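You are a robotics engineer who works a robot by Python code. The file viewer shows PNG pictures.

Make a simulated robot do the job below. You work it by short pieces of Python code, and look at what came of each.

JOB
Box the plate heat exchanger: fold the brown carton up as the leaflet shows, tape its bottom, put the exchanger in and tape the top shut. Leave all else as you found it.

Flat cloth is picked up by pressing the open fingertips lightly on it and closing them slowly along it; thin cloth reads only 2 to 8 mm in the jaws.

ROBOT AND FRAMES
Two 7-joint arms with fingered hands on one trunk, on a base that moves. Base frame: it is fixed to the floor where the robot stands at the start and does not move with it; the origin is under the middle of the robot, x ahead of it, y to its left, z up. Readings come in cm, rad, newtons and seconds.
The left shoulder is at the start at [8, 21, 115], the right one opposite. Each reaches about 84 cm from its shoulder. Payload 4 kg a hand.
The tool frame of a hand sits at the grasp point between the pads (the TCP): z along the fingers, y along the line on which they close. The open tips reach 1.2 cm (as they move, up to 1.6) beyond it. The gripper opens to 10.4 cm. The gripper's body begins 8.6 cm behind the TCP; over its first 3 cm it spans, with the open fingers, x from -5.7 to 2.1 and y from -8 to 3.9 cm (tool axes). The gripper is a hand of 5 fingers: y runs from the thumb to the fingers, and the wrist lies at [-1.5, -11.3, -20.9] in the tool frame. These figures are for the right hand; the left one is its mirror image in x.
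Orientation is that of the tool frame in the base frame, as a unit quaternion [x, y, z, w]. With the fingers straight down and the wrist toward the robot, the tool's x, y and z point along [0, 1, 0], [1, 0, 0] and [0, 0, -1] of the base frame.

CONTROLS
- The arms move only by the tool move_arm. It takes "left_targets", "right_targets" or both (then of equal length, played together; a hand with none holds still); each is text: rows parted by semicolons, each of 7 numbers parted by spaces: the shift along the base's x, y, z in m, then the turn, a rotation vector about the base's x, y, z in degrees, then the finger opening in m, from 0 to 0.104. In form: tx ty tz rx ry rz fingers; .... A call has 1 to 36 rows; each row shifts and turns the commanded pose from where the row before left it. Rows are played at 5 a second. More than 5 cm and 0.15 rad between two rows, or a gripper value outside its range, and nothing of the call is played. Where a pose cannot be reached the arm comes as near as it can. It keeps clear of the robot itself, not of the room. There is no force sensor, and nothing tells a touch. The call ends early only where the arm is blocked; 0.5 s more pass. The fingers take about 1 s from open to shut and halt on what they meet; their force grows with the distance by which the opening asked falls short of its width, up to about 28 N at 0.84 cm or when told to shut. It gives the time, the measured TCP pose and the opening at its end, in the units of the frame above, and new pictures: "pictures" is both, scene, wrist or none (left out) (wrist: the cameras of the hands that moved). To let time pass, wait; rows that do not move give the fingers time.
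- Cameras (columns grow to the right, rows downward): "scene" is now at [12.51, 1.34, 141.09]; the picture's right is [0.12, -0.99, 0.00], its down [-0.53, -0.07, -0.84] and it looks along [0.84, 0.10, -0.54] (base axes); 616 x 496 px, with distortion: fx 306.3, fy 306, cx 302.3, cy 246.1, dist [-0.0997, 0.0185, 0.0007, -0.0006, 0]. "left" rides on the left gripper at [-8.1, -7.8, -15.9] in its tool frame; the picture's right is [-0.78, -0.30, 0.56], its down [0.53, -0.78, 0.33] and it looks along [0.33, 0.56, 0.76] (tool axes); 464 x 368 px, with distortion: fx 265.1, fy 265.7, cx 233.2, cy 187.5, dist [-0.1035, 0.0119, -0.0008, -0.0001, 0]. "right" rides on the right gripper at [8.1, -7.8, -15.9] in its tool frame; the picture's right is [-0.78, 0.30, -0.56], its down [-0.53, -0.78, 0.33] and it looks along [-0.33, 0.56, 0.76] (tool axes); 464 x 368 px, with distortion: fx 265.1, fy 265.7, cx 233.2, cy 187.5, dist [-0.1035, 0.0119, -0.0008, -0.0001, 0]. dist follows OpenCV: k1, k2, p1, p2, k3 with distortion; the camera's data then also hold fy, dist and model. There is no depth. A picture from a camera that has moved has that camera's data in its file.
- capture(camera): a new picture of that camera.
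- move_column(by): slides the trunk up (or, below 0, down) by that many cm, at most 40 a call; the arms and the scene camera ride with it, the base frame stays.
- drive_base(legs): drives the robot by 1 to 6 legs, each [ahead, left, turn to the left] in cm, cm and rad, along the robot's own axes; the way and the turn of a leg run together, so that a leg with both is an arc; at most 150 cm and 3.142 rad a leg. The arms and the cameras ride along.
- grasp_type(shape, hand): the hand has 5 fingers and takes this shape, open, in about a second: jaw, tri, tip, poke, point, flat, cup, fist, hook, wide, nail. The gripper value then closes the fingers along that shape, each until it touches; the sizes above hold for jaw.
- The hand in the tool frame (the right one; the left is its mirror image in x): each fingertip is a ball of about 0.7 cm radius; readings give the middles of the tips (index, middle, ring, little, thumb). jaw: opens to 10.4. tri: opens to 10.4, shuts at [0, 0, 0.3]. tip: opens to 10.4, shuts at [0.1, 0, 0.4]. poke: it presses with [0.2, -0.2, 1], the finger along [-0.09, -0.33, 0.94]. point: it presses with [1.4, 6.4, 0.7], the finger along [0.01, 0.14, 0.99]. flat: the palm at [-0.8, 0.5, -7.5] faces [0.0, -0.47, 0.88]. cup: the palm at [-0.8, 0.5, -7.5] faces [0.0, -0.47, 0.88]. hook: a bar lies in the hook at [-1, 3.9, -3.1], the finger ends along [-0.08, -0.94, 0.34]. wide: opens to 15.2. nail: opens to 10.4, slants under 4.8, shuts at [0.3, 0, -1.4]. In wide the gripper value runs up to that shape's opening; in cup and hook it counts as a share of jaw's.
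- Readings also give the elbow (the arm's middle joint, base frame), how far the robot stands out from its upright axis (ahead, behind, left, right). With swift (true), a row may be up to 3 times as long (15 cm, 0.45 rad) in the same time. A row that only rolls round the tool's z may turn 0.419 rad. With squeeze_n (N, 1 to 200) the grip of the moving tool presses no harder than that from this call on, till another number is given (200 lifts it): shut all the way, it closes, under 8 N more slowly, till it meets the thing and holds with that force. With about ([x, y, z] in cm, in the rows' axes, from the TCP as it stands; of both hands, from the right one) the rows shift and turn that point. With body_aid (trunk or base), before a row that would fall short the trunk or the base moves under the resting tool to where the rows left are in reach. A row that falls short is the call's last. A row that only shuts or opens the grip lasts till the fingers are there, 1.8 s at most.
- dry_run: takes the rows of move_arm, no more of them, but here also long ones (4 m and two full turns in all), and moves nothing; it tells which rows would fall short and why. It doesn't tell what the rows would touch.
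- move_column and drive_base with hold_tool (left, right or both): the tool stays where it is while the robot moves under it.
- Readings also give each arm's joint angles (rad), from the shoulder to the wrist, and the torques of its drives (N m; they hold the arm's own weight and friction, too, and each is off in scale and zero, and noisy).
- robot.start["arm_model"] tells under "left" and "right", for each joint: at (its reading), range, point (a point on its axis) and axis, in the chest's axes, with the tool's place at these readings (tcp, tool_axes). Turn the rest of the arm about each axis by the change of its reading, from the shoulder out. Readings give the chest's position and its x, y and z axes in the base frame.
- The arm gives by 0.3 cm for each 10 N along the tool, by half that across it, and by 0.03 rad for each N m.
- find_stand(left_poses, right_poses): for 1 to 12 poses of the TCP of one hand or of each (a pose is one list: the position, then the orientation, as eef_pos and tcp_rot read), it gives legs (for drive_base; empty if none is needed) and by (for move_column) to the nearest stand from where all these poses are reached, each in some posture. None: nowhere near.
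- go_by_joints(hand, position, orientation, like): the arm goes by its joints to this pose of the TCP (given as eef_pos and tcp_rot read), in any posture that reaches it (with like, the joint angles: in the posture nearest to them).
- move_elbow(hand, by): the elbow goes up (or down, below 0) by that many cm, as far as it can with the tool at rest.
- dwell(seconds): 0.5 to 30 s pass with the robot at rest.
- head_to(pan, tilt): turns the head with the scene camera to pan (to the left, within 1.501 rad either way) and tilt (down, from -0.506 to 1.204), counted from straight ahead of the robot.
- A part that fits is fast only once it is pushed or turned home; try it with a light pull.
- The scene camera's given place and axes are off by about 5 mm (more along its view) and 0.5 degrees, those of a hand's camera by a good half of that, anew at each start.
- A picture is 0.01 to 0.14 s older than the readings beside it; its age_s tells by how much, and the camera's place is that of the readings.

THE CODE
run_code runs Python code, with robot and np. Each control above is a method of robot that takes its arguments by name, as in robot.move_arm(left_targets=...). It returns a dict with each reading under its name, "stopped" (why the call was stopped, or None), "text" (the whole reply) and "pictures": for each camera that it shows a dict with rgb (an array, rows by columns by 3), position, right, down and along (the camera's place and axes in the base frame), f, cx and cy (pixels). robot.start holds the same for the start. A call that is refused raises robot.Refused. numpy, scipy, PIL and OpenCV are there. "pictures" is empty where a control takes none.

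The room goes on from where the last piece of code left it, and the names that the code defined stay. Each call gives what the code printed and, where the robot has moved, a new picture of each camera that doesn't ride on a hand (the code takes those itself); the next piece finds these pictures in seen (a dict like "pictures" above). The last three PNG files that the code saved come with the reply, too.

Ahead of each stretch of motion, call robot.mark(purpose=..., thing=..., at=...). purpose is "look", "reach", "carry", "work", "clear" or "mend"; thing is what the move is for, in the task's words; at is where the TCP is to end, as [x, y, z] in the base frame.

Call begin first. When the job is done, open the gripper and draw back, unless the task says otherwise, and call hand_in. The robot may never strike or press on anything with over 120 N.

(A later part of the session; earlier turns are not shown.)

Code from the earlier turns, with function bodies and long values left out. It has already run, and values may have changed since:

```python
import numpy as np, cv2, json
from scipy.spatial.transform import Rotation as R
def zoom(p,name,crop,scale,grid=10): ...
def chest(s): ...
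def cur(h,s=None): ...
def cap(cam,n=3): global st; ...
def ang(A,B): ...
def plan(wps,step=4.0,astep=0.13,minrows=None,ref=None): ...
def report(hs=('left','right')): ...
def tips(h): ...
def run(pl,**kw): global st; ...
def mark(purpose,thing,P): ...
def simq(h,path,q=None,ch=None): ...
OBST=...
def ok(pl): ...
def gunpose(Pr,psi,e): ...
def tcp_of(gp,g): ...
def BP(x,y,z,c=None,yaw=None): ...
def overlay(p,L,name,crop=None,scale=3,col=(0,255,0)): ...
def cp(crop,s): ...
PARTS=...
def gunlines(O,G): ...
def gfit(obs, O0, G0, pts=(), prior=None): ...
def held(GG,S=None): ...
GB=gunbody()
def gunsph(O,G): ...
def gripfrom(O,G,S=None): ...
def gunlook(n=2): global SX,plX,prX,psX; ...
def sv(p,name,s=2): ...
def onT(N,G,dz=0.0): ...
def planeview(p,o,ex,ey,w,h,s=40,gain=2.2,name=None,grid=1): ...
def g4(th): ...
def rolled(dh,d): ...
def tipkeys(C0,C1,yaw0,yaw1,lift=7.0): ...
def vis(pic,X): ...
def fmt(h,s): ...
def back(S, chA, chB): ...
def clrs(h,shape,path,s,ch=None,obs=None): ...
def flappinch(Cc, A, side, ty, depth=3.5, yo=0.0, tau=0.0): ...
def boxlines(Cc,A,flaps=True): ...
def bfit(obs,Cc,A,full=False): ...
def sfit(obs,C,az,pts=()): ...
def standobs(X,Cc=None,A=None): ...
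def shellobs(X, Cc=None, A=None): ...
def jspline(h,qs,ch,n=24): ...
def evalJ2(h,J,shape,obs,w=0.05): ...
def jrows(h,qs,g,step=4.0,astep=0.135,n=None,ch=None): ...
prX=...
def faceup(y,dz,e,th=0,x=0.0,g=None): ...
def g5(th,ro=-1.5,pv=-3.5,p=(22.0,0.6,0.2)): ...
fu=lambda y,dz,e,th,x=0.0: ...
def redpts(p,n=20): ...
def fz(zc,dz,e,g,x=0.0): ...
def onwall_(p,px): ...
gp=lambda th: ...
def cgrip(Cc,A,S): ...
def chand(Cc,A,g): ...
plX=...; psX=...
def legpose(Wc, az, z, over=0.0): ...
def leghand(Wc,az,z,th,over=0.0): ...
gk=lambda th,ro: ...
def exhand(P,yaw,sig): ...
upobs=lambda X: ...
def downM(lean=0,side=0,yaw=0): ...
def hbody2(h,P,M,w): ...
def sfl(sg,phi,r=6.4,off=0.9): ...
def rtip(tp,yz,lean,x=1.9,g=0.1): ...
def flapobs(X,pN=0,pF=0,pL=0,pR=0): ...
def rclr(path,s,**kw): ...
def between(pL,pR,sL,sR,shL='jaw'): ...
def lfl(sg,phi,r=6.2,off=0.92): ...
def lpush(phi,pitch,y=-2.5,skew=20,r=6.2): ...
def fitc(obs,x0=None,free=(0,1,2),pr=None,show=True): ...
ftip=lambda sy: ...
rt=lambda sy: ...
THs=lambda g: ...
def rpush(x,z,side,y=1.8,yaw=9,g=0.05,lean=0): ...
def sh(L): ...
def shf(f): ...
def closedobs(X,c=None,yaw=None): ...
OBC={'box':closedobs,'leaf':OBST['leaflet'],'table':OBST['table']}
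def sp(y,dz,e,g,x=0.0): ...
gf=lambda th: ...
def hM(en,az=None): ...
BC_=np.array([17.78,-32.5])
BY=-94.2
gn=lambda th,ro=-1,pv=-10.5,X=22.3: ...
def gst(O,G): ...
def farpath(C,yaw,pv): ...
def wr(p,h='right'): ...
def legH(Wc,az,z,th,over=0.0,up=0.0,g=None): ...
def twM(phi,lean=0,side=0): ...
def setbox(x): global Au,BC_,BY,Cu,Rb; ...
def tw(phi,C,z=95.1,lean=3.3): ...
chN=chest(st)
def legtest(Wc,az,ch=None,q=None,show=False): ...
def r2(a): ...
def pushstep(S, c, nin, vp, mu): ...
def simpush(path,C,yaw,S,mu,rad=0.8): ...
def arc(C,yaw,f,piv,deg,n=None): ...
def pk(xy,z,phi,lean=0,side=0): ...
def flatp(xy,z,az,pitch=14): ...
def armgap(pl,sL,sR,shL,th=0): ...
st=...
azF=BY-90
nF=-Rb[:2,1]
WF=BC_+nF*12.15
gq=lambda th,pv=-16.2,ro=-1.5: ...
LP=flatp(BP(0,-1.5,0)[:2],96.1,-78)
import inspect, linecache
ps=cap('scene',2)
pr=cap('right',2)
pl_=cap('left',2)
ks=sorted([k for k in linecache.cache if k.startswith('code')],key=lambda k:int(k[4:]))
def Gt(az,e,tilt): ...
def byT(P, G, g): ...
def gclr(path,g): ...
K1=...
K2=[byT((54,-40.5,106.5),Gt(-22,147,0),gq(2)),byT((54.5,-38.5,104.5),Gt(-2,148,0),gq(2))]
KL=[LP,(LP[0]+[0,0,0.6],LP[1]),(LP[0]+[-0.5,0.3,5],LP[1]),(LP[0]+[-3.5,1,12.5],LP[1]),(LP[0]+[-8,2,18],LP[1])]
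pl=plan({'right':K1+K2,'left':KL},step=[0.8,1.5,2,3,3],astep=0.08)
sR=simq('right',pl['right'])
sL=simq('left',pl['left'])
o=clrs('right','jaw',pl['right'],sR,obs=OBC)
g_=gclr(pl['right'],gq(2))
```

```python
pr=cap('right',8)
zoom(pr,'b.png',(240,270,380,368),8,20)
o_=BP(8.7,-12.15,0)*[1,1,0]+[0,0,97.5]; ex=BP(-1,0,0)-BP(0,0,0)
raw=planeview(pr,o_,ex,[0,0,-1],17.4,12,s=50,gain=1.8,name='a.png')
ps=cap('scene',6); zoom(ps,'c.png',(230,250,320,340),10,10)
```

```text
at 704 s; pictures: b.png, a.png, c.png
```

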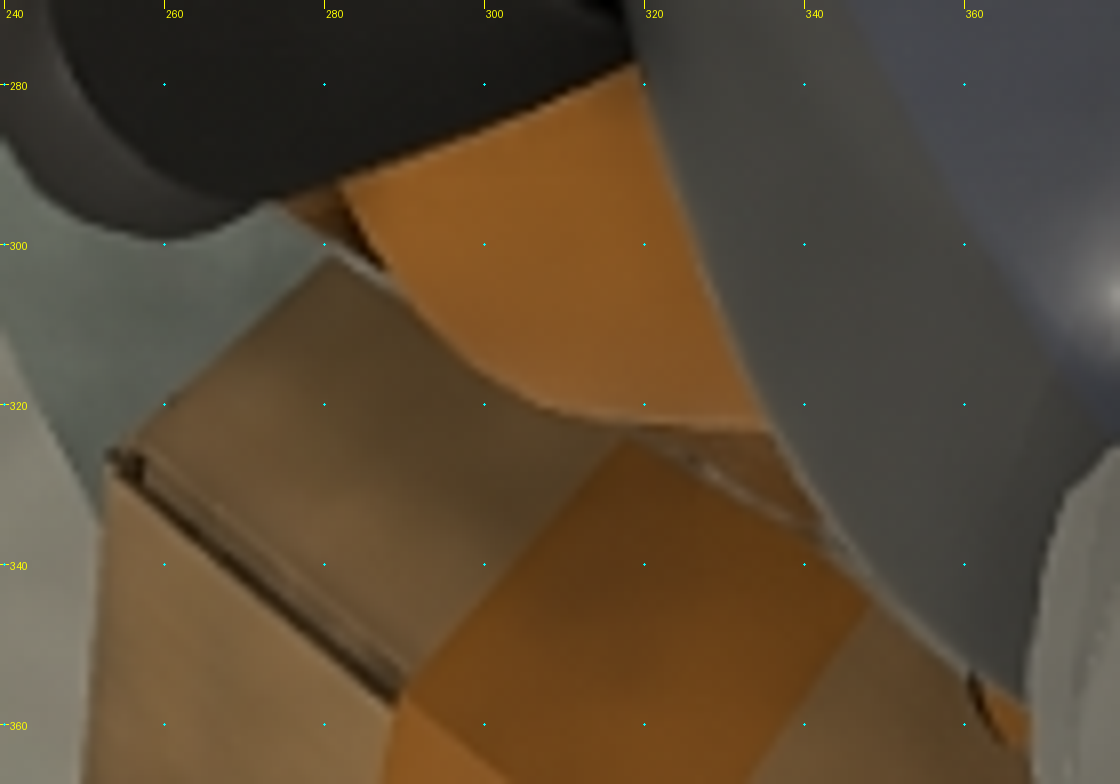

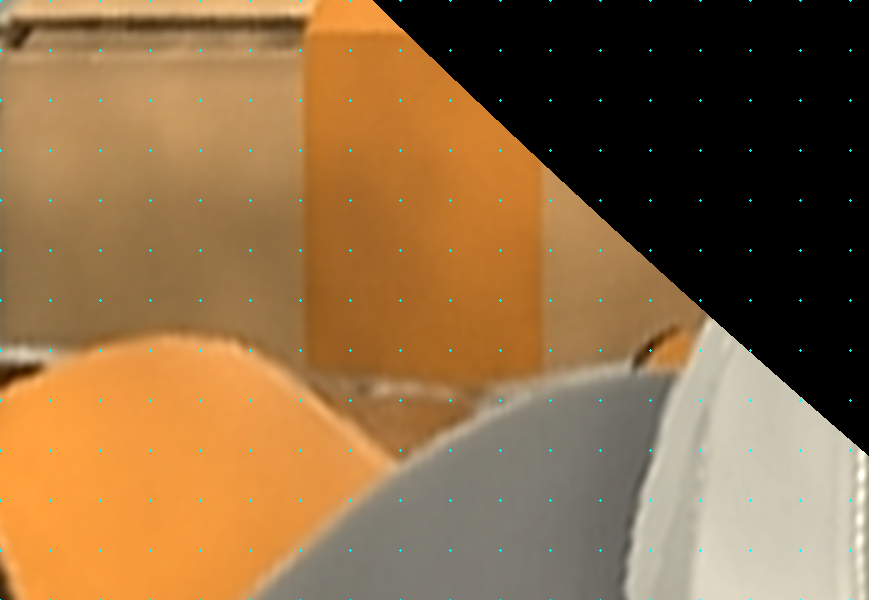

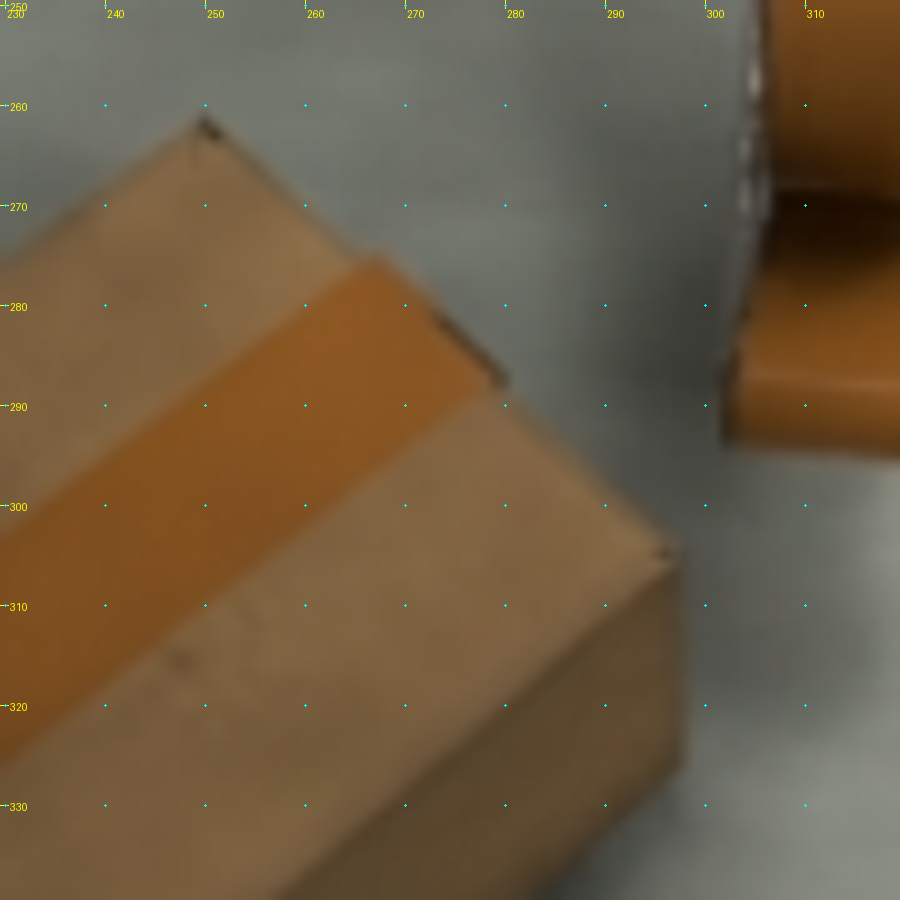

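```python
def kN(N,az,e,t,g,z=None,dz=0.0):
    G=Gt(az,e,t); O=onT(N,G,dz) if z is None else np.r_[N,z]; return tcp_of((O,G),g)+(0.0,)
g0=gq(0)
KA=[kN((38.6,-45),0,138,18,gq(1.5),z=91.2),kN((41.9,-52.7),0,128,36,gq(1),dz=0.7),kN((48.3,-59.5),0,112,55,g0,dz=0.35),kN((54.2,-68.5),0,98,75,g0,dz=0.25),kN((57.0,-76.5),0,90,89,g0,dz=0.15),kN((57.3,-80),0,90,90,g0,dz=0.1)]
for k in KA: print(k[0].round(1),held(g0,k[:2])[0].round(1),(k[0]+k[1]@[-1.5,-11.3,-20.9]).round(1))
pl=plan({'right':KA},step=2.2,astep=0.08); 
for dzz in (0,-5):
    ch=(chN[0]+[0,0,dzz],chN[1]); sR=simq('right',pl['right'],ch=ch); print(len(sR),fmt('right',sR),sR[-1][0].round(2),sR[-1][2].round(0))
    o=clrs('right','jaw',pl['right'],sR,ch=ch,obs=OBC); print(np.round(o['leaf'],1))
print(gclr(pl['right'],g0)); print(chest(st)[0],chN[0]); print(GB.round(1).tolist())
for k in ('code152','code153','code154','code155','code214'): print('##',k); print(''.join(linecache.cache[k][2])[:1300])
```

```text
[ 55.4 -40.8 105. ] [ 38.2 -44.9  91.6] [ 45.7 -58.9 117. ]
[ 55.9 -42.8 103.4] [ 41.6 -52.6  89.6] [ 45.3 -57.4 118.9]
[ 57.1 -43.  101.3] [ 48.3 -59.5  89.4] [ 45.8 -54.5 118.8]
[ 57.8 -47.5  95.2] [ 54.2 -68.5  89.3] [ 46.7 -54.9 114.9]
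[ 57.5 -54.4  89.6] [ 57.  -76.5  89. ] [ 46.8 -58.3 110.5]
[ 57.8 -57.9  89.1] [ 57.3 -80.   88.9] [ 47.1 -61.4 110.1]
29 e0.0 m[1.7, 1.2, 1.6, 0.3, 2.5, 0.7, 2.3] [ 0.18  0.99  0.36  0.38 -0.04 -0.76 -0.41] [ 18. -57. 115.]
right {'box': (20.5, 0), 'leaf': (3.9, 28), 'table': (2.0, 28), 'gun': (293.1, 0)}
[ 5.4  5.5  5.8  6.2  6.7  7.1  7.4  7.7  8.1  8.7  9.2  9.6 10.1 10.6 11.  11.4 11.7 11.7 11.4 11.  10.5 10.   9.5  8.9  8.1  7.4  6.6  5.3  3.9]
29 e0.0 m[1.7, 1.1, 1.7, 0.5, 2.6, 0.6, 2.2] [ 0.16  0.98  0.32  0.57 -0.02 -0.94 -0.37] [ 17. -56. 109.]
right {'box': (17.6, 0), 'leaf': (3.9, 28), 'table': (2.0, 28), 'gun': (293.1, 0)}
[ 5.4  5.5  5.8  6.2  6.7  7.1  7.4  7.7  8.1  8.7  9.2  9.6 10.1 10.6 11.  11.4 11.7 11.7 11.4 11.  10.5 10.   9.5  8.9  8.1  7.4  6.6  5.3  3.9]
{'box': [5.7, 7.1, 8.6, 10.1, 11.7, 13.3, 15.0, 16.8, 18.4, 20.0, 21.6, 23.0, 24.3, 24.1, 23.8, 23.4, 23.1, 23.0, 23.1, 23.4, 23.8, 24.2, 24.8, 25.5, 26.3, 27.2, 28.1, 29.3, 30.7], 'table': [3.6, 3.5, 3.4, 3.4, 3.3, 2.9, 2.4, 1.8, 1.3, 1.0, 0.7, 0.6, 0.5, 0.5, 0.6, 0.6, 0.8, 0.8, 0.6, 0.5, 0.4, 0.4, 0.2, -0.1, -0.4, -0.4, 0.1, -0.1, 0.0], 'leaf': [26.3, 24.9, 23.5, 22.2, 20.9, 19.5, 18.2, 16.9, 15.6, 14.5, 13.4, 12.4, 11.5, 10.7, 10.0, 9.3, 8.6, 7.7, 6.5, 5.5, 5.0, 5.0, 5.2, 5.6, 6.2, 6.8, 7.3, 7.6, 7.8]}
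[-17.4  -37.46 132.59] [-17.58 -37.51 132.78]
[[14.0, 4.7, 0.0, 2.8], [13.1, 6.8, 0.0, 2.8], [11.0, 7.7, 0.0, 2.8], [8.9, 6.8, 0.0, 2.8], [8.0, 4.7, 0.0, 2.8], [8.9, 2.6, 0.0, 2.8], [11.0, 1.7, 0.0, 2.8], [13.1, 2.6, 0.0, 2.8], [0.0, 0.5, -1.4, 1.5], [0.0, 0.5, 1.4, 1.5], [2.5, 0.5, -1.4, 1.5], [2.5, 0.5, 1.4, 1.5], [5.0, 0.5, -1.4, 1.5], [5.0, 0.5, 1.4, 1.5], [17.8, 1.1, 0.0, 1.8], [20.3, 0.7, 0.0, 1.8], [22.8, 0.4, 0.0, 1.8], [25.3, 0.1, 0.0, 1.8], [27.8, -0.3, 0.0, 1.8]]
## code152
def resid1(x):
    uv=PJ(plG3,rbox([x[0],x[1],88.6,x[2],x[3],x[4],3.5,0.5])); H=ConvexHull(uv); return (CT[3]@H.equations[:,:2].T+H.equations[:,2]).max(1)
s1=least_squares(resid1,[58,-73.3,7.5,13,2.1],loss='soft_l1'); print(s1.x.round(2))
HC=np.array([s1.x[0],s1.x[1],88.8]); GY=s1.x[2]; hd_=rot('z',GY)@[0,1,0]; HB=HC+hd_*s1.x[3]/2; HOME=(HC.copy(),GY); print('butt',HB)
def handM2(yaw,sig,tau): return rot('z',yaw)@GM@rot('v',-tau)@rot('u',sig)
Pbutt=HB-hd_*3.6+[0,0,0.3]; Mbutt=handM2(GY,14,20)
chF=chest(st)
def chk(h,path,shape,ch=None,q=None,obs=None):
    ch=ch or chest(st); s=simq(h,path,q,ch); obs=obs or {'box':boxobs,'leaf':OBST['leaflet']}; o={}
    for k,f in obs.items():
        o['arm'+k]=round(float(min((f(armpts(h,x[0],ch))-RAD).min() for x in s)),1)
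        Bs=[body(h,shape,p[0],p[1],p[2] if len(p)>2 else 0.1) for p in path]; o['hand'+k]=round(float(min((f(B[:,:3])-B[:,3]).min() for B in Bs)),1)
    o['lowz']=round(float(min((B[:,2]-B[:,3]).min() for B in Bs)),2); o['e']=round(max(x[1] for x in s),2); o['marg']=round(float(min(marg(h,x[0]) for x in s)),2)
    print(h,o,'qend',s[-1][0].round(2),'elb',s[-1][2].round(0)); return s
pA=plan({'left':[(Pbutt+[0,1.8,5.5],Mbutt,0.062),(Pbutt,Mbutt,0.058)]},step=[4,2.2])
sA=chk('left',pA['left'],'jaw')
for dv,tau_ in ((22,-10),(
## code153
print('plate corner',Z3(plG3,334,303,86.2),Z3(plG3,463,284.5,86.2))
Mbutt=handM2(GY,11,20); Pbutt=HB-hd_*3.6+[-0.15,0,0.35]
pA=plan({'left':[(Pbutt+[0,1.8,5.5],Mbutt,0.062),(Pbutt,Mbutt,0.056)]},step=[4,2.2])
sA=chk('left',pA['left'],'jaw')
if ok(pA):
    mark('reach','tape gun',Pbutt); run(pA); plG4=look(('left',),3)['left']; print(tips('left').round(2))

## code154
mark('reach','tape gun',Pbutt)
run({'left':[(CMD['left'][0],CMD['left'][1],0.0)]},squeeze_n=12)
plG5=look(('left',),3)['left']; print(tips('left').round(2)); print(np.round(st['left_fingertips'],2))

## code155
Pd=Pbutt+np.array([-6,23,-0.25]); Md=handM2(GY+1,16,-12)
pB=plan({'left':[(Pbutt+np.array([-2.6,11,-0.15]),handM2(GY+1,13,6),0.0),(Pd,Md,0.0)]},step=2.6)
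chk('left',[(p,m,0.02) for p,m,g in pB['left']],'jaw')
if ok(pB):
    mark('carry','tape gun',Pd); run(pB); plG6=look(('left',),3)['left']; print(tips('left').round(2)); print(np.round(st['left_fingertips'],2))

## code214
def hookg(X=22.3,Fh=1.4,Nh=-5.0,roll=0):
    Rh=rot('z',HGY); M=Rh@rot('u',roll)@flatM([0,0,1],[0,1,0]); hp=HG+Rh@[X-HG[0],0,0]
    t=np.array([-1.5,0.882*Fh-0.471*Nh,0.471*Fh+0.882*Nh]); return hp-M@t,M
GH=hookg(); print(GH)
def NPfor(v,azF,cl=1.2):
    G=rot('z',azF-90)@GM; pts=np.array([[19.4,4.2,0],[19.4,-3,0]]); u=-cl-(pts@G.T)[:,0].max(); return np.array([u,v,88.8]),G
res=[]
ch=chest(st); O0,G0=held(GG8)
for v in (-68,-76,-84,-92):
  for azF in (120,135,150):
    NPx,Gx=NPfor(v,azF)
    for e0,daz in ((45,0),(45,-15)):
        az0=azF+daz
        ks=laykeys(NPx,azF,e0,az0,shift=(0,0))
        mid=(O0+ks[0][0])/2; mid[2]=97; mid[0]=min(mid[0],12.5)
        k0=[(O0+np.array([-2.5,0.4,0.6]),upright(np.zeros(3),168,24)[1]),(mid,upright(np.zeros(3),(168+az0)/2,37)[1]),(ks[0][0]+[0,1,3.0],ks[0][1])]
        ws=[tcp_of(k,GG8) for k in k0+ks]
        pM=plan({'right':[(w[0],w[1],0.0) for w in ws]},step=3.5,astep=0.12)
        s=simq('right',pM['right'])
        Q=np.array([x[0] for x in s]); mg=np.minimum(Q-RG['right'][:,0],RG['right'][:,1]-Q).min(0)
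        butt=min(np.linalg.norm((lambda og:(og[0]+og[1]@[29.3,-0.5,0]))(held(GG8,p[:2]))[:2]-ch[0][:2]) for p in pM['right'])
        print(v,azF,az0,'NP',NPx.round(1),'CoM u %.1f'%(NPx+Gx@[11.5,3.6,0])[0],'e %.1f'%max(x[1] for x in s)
at 704 s; pictures: none, as the robot has not moved
```

```python
KA=[kN((38.6,-45),0,138,18,gq(1.5),z=91.0),kN((42.2,-52.5),0,128,36,gq(1),dz=0.5),kN((48.8,-59.3),0,112,55,g0,dz=0.2),kN((54.6,-68.3),0,98,75,g0,dz=0.25),kN((57.3,-75.3),0,90.5,88,g0,dz=0.15),kN((57.6,-77.6),0,90,90,g0,dz=0.1)]
plA=plan({'right':KA},step=2.3,astep=0.085); sR=simq('right',plA['right']); print(len(sR),fmt('right',sR))
i3=int(np.argmin([np.linalg.norm(p[0]-KA[2][0]) for p in plA['right']]))+1; print(i3)
o=clrs('right','jaw',plA['right'],sR,obs=OBC)
if ok(plA):
    mark('carry','tape gun',KA[-1][0])
    run({'right':plA['right'][:i3]})
    gunlook(3); O_,G_=held(g0)
    overlay(prX,gunlines(O_,G_),'b.png',scale=2); overlay(psX,gunlines(O_,G_),'a.png',(260,140,500,360),4.5); overlay(plX,gunlines(O_,G_),'c.png',scale=2)
```

```text
28 e0.0 m[1.7, 1.2, 1.6, 0.4, 2.5, 0.7, 2.2]
16
right {'box': (20.5, 0), 'leaf': (5.4, 0), 'table': (2.0, 27), 'gun': (293.2, 0)}
dry [28] every row is in reach
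right fingertips at the last pose, as now bent (base frame): [[125.0, 6.5, 88.9], [126.0, 5.1, 88.9], [126.8, 3.7, 89.2], [127.6, 2.2, 90.2], [122.7, 4.5, 89.0]]
right tcp [ 57.37 -42.67 101.16] err [-0.19  0.12  0.05] rot [-0.03  0.44 -0.05] w 1.93 elbow [ 16.26 -49.5  114.67] q [-0.087, 0.977, 0.564, 0.775, 0.044, -1.093, 0.236]
[[0.7, 2.07, 0.53], [-1.18, 1.72, 0.29], [-2.56, 1.32, -0.13], [-4.23, 1.4, -1.24], [0.73, -0.99, -0.08]] [-0.63, 16.96, -0.45, 7.3, 0.52, 1.23, -0.14]
at 708 s; pictures: scene, b.png, a.png, c.png
```

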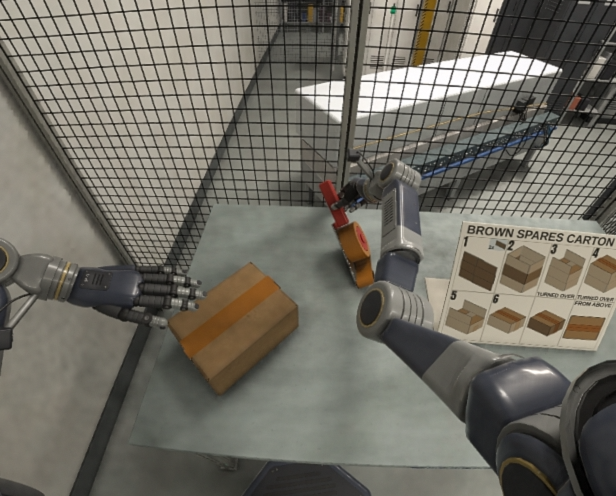

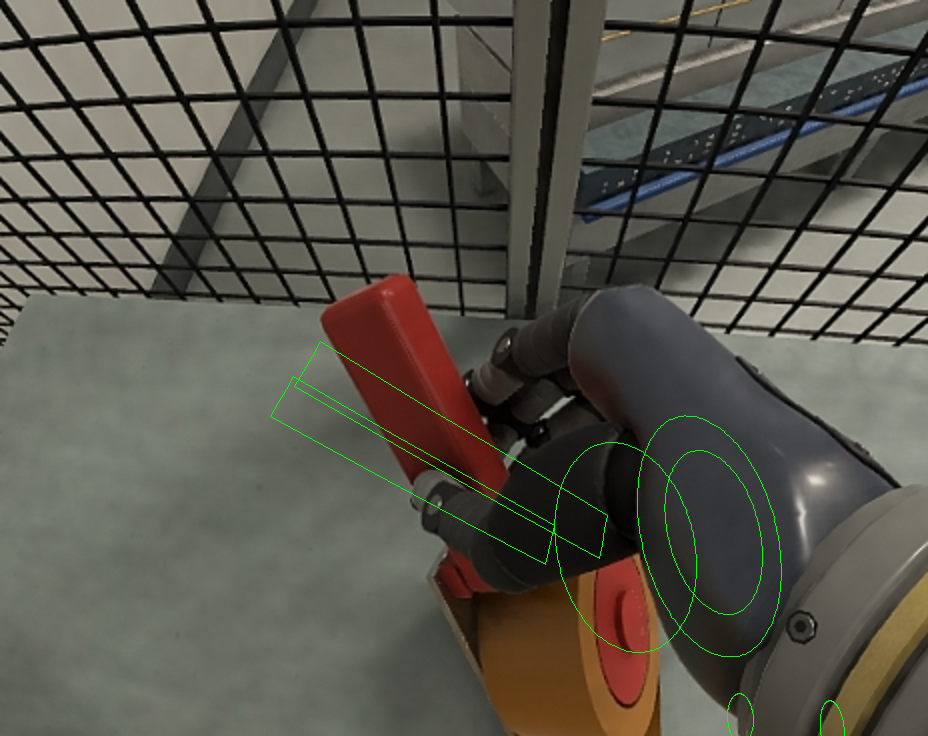

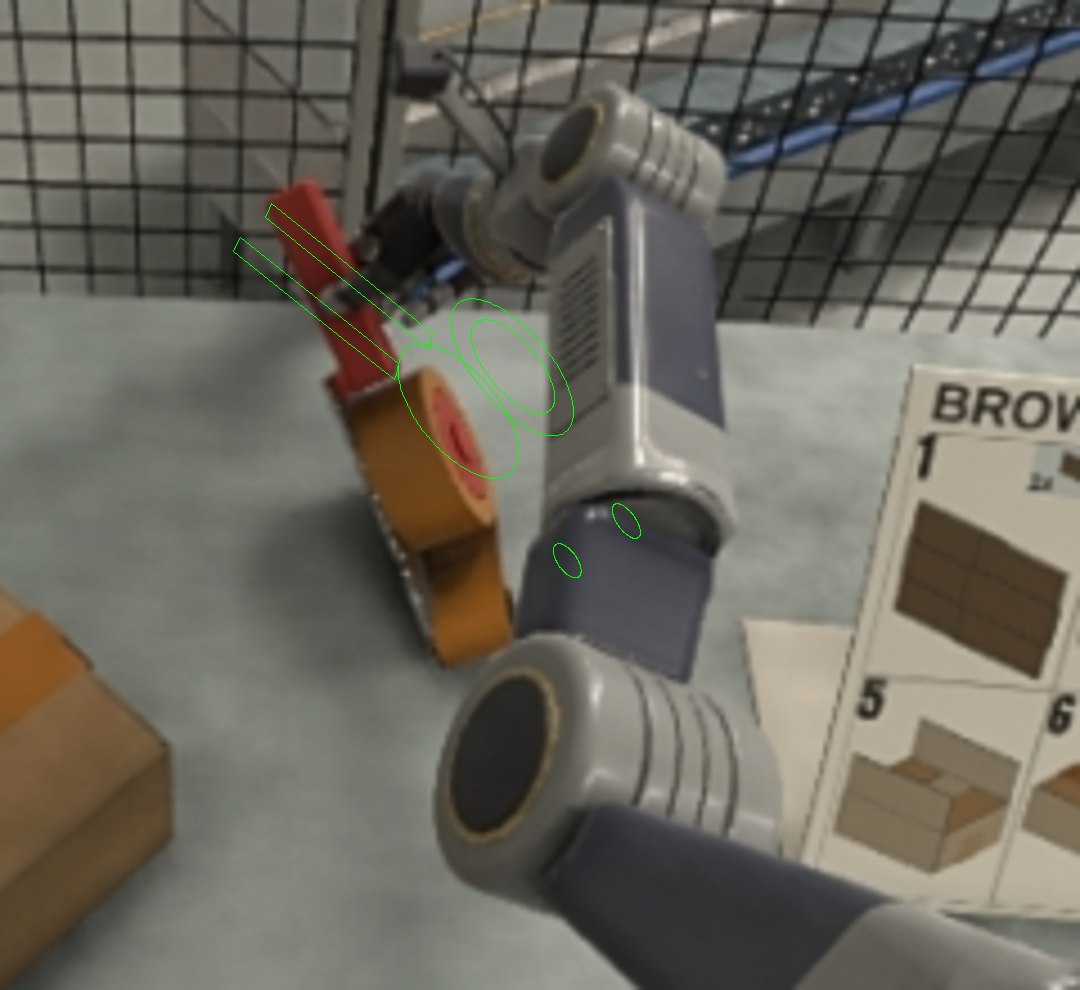

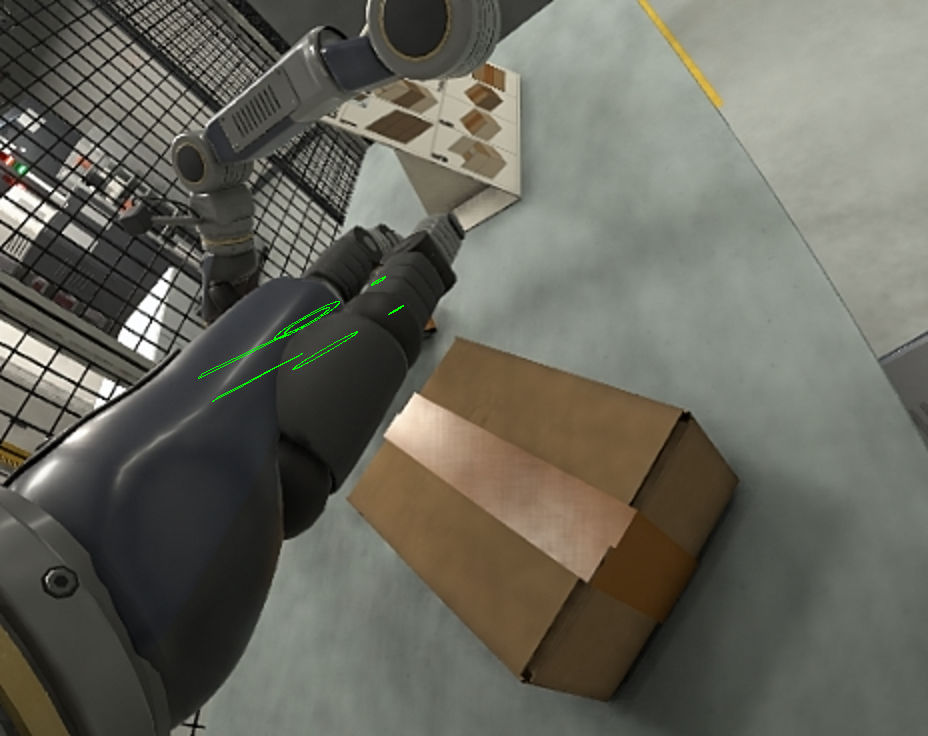

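```python
prX=cap('right',4); psX=cap('scene',5)
zoom(psX,'a.png',(305,170,395,300),8,10); zoom(prX,'b.png',(140,120,360,368),4,20)
```

```text
at 708 s; pictures: a.png, b.png
```

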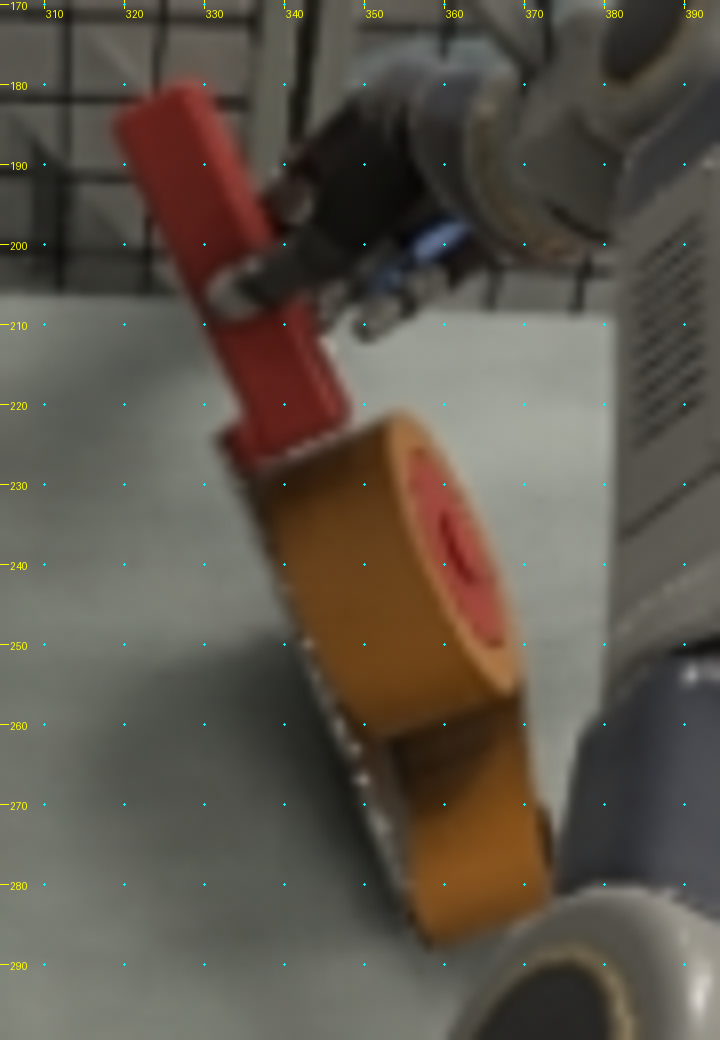

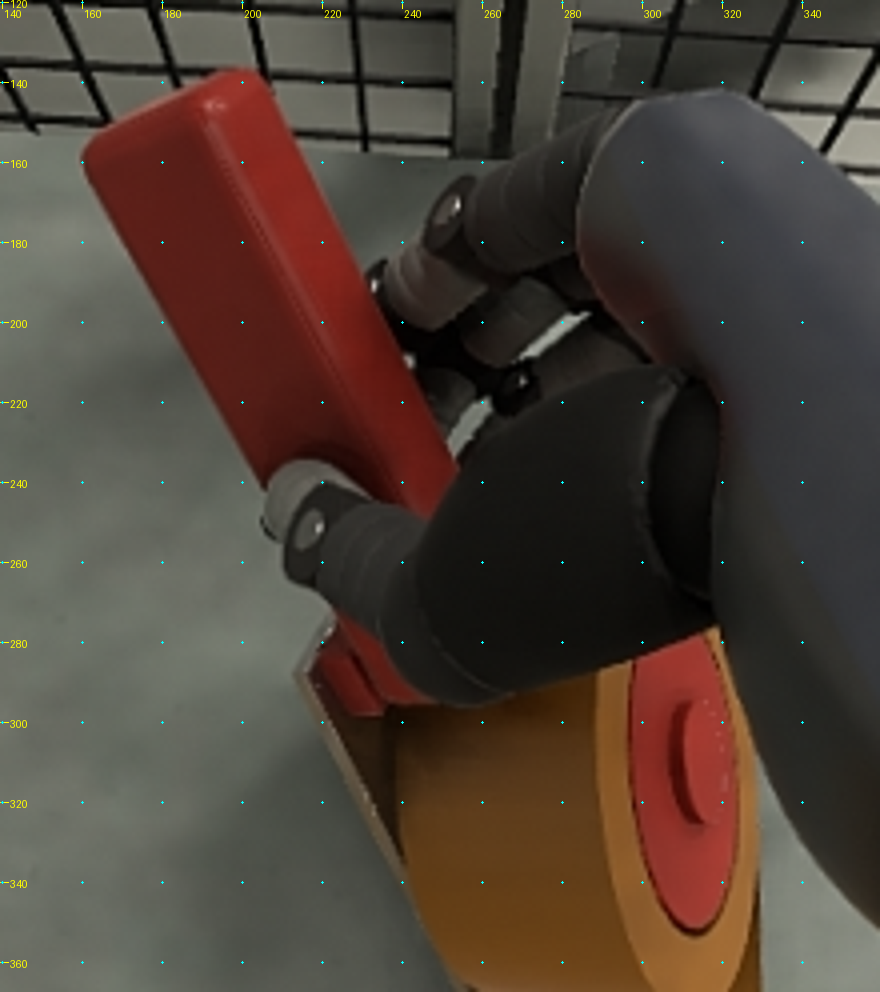

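```python
a8=cp((305,170),8); b4=cp((140,120),4)
ob=[(prX,'handle',[b4(*x) for x in ((83,160),(100,130),(160,95),(230,68),(265,80),(330,220),(400,355),(450,455),(130,250),(200,370),(260,470))]),
    (psX,'handle',[a8(*x) for x in ((114,128),(150,95),(190,80),(212,100),(260,190),(330,365),(150,200),(200,305),(235,385))]),
    (psX,'roll',[a8(*x) for x in ((402,410),(440,450),(500,560),(523,660),(510,700),(375,738),(330,690),(280,570),(256,490),(330,445))]),
    (prX,'roll',[b4(*x) for x in ((398,780),(410,870),(455,970),(745,720),(760,820),(750,940))]),
    (psX,'roller',[a8(*x) for x in ((435,948),(490,926),(548,902),(550,850))])]
Oh,Gh=gfit(ob,np.array([41,-49,88.5]),Gt(0,128,25),prior=0.01); gN=gripfrom(Oh,Gh); print(((tips('right')-Oh)@Gh).round(2).tolist())
print('Z',Gh[:,2].round(3),'tilt',np.degrees(np.arcsin(-Gh[2,2])).round(1),'az',np.degrees(np.arctan2(-Gh[0,2],Gh[1,2])).round(1))
overlay(psX,gunlines(Oh,Gh),'a.png',(305,170,395,300),8); overlay(prX,gunlines(Oh,Gh),'b.png',(140,120,360,368),4)
for part in PARTS: 
    X=Oh+PARTS[part]@Gh.T; i=X[:,2].argmin(); print(part,len(X),X[i].round(2),PARTS[part][i].round(2))
```

```text
O [ 41.96 -51.05  88.54] X [0.71 0.41 0.57] Y [ 0.7  -0.33 -0.63] rms 0.94 max 2.2
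grip [21.6   0.12 -0.61] rot vs nominal [-20.7 -33.  -19.6]
[[23.12, 1.72, -0.2], [21.43, 2.18, -1.01], [20.17, 2.33, -1.8], [19.06, 2.8, -3.4], [21.72, -1.06, -0.29]]
Z [-0.07  0.85 -0.53] tilt 31.6 az 4.8
handle 688 [ 54.98 -43.65  95.99] [16.54  2.02  1.44]
hub 72 [ 53.53 -52.05  90.11] [ 8.67  7.47 -2.5 ]
face 72 [ 53.67 -52.92  88.68] [ 7.59  8.76 -2.5 ]
roll 144 [ 53.32 -48.68  86.06] [7.59 8.76 2.5 ]
roller 144 [ 41.89 -49.58  86.16] [-0.8   0.96  2.5 ]
rend 72 [ 41.89 -49.58  86.16] [-0.8   0.96  2.5 ]
at 708 s; pictures: a.png, b.png
```

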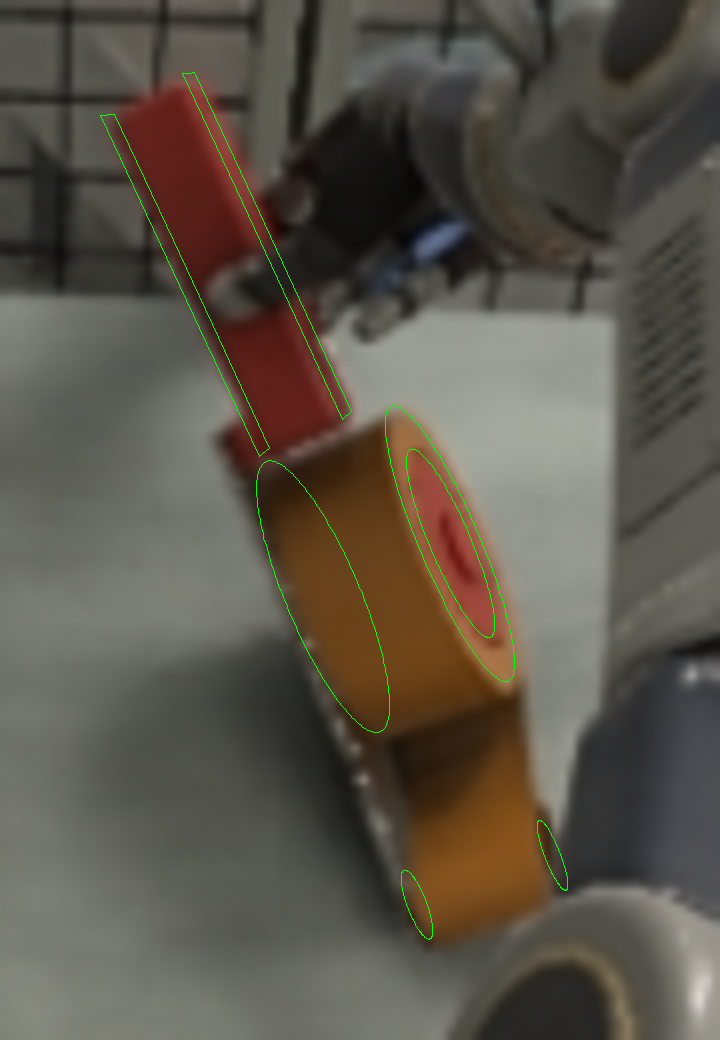

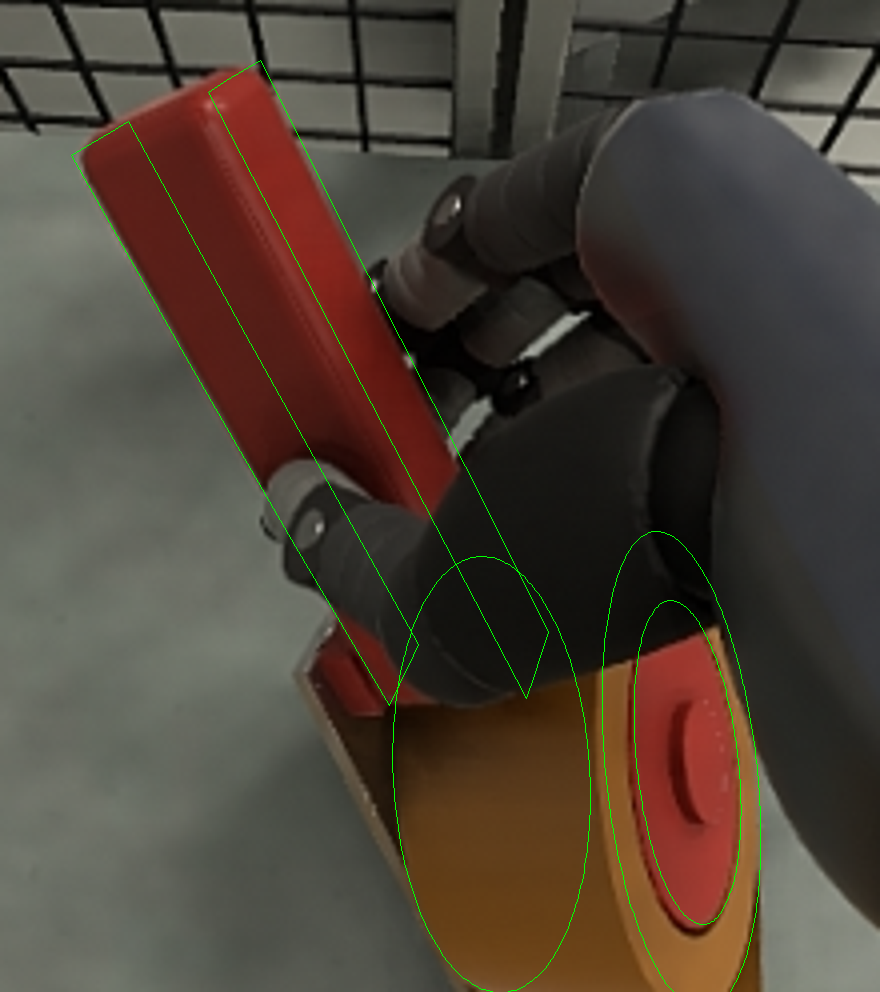

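```python
def tipk(C,az,e,t,g,dz=0.0):
    G=Gt(az,e,t); Z=G[:,2]; up=np.array([0,0,1.])-Z*Z[2]; up=up/np.linalg.norm(up) if t<89 else np.array([-np.sin(np.radians(az)),np.cos(np.radians(az)),0])
    O=np.r_[C,86.05+dz]+1.25*up-2.7*Z; return tcp_of((O,G),g)+(0.0,)
C0=np.array([41.9,-49.5])
k0=tipk(C0,4.8,138,31.6,gN); print(k0[0],cur('right')[0],np.degrees(ang(k0[1],cur('right')[1])))
gT=lambda th,ro,pv,p=(21.9,0.35,-0.65): g5(th,ro,pv,p)
KT=[tipk(C0,4,131,47,gT(-13,-11,-26,(21.75,0.2,-0.6))),tipk(C0+[0.3,0],3,120,64,gT(-5,-3,-18))]
KU=[tipk(C0+[3.5,-6.5],2,108,79,gT(-3,-1.5,-16)),tipk(C0+[9.5,-15],1,97,88,gT(-4,-1.5,-16))]
for k in KT+KU: print(k[0].round(1),(k[0]+k[1]@[-1.5,-11.3,-20.9]).round(1),np.degrees(R.from_matrix(k[1]@cur('right')[1].T).as_rotvec()).round(0))
pl=plan({'right':KT+KU},step=2.0,astep=0.08); sR=simq('right',pl['right']); print(len(sR),fmt('right',sR)); o=clrs('right','jaw',pl['right'],sR,obs=OBC); print(gclr(pl['right'],gT(-3,-1.5,-16))['box'])
pl=plan({'right':KT},step=1.8,astep=0.08)
if min(o['box'])>3 and ok(pl):
    mark('mend','tape gun',KT[-1][0]); run(pl)
    gunlook(3); O_,G_=held(gT(-5,-3,-18))
    overlay(prX,gunlines(O_,G_),'b.png',scale=2); overlay(psX,gunlines(O_,G_),'a.png',(240,170,420,330),6)
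```

```text
[ 57.53 -42.81 101.08] [ 57.37 -42.67 101.16] 0.3165186005046915
[ 55.5 -37.9 100.4] [ 44.9 -47.8 119.2] [-5.  2. -1.]
[ 52.6 -32.4  97.8] [ 41.8 -40.4 117.6] [-11.   1.   1.]
[ 51.8 -34.8  93.5] [ 40.8 -40.  114. ] [-24.  -3.   9.]
[ 54.  -41.6  90.2] [ 43.4 -45.6 111.1] [-32.  -6.  20.]
15 e0.0 m[1.5, 1.2, 2.0, 0.6, 2.6, 0.9, 2.4]
right {'box': (13.3, 12), 'leaf': (13.7, 0), 'table': (3.0, 14), 'gun': (285.4, 6)}
[22.0, 20.4, 18.9, 17.1, 15.3, 13.7, 12.8, 12.1, 11.8, 11.8, 12.0, 12.5, 13.6, 15.2, 17.2]
dry [7] every row is in reach
right fingertips at the last pose, as now bent (base frame): [[112.5, 25.9, 97.5], [112.3, 24.2, 97.0], [112.1, 22.6, 96.8], [112.5, 20.7, 97.1], [109.6, 25.3, 98.3]]
right tcp [ 52.42 -32.42  97.92] err [-0.15 -0.03  0.07] rot [-0.07  0.18  0.14] w 1.91 elbow [ 12.41 -45.37 112.19] q [-0.346, 0.88, 0.436, 0.873, -0.204, -1.065, 0.548]
[[0.8, 1.66, 0.4], [-1.18, 1.72, 0.29], [-2.56, 1.69, -0.12], [-4.36, 1.43, -1.22], [-0.29, -1.41, 0.18]] [-0.58, 17.09, -0.57, 7.12, 0.33, 1.28, 0.07]
at 710 s; pictures: scene, b.png, a.png
```

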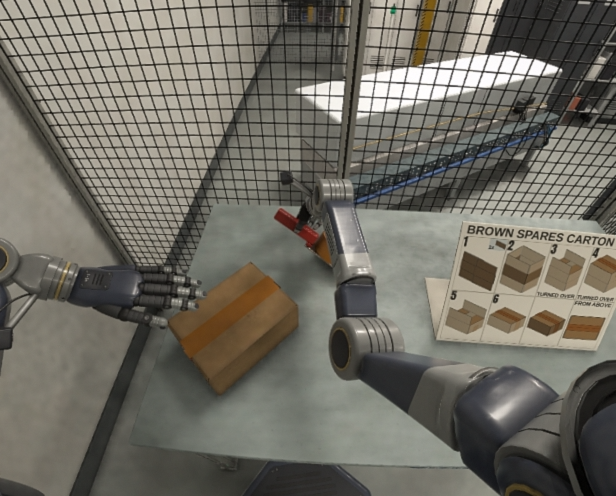

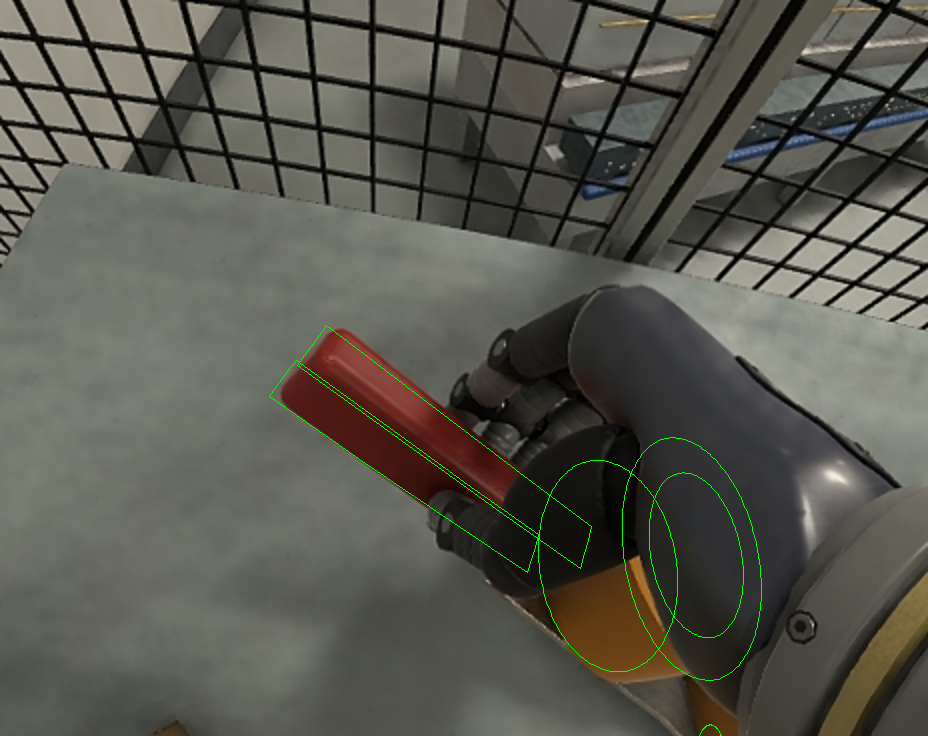

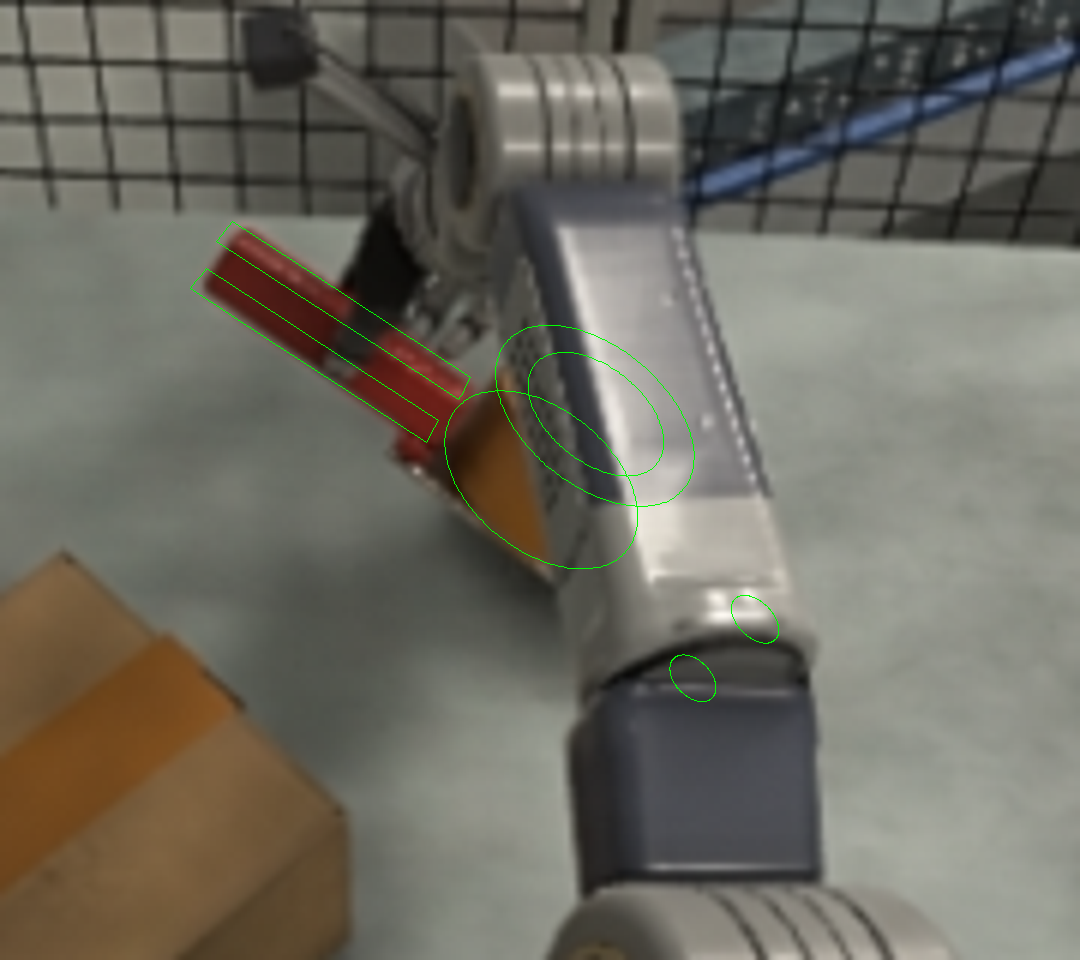

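```python
KU=[tipk(C0+[3.5,-6.0],2,108,79,gT(-3,-1.5,-17)),tipk(C0+[9.5,-13.5],1,96,88,gT(-4,-1.5,-17)),tipk(C0+[13,-16],0,90,89.5,gT(-4,-1.5,-17),0.15)]
for k in KU: print(k[0].round(1),held(gT(-4,-1.5,-17),k[:2])[0].round(1))
pl=plan({'right':KU},step=1.9,astep=0.08); sR=simq('right',pl['right']); print(len(sR),fmt('right',sR)); o=clrs('right','jaw',pl['right'],sR,obs=OBC); print(gclr(pl['right'],gT(-4,-1.5,-17))['leaf'],gclr(pl['right'][-1:],gT(-19,-1.5,-17))['leaf'])
if min(o['table'])>1.5 and ok(pl):
    mark('carry','tape gun',KU[-1][0]); run(pl)
    gunlook(3); O_,G_=held(gT(-4,-1.5,-17))
    overlay(prX,gunlines(O_,G_),'b.png',scale=2); overlay(psX,gunlines(O_,G_),'a.png',(280,190,480,350),5.5); overlay(plX,gunlines(O_,G_),'c.png',(60,20,300,200),4)
```

```text
[ 51.8 -34.3  93.5] [ 45.  -54.7  89. ]
[ 53.6 -40.1  90.2] [ 51.4 -61.8  88.8]
[ 55.2 -42.4  89.7] [ 54.9 -64.3  88.9]
10 e0.0 m[1.5, 1.3, 2.2, 0.5, 2.6, 1.0, 2.5]
right {'box': (12.6, 6), 'leaf': (17.9, 9), 'table': (2.5, 9), 'gun': (285.7, 0)}
[16.8, 15.8, 14.8, 13.7, 12.3, 10.6, 8.8, 7.6, 7.2, 7.5] [5.5]
dry [10] every row is in reach
right fingertips at the last pose, as now bent (base frame): [[117.7, 18.0, 89.4], [118.7, 16.4, 89.5], [119.5, 15.2, 89.8], [120.3, 13.6, 90.9], [115.6, 15.5, 89.6]]
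right tcp [ 55.27 -42.3   89.75] err [0.02 0.08 0.01] rot [ 0.02 -0.49  0.04] w 1.9 elbow [ 14.75 -49.95 112.1 ] q [-0.119, 0.888, 0.29, 0.592, -0.141, -0.833, -0.099]
[[0.54, 1.76, 0.38], [-1.06, 1.63, 0.26], [-2.56, 1.38, -0.22], [-4.23, 1.39, -1.24], [-0.1, -1.45, 0.17]] [-0.51, 15.88, 0.12, 7.59, -0.11, 1.04, 0.09]
at 712 s; pictures: scene, b.png, a.png, c.png
```

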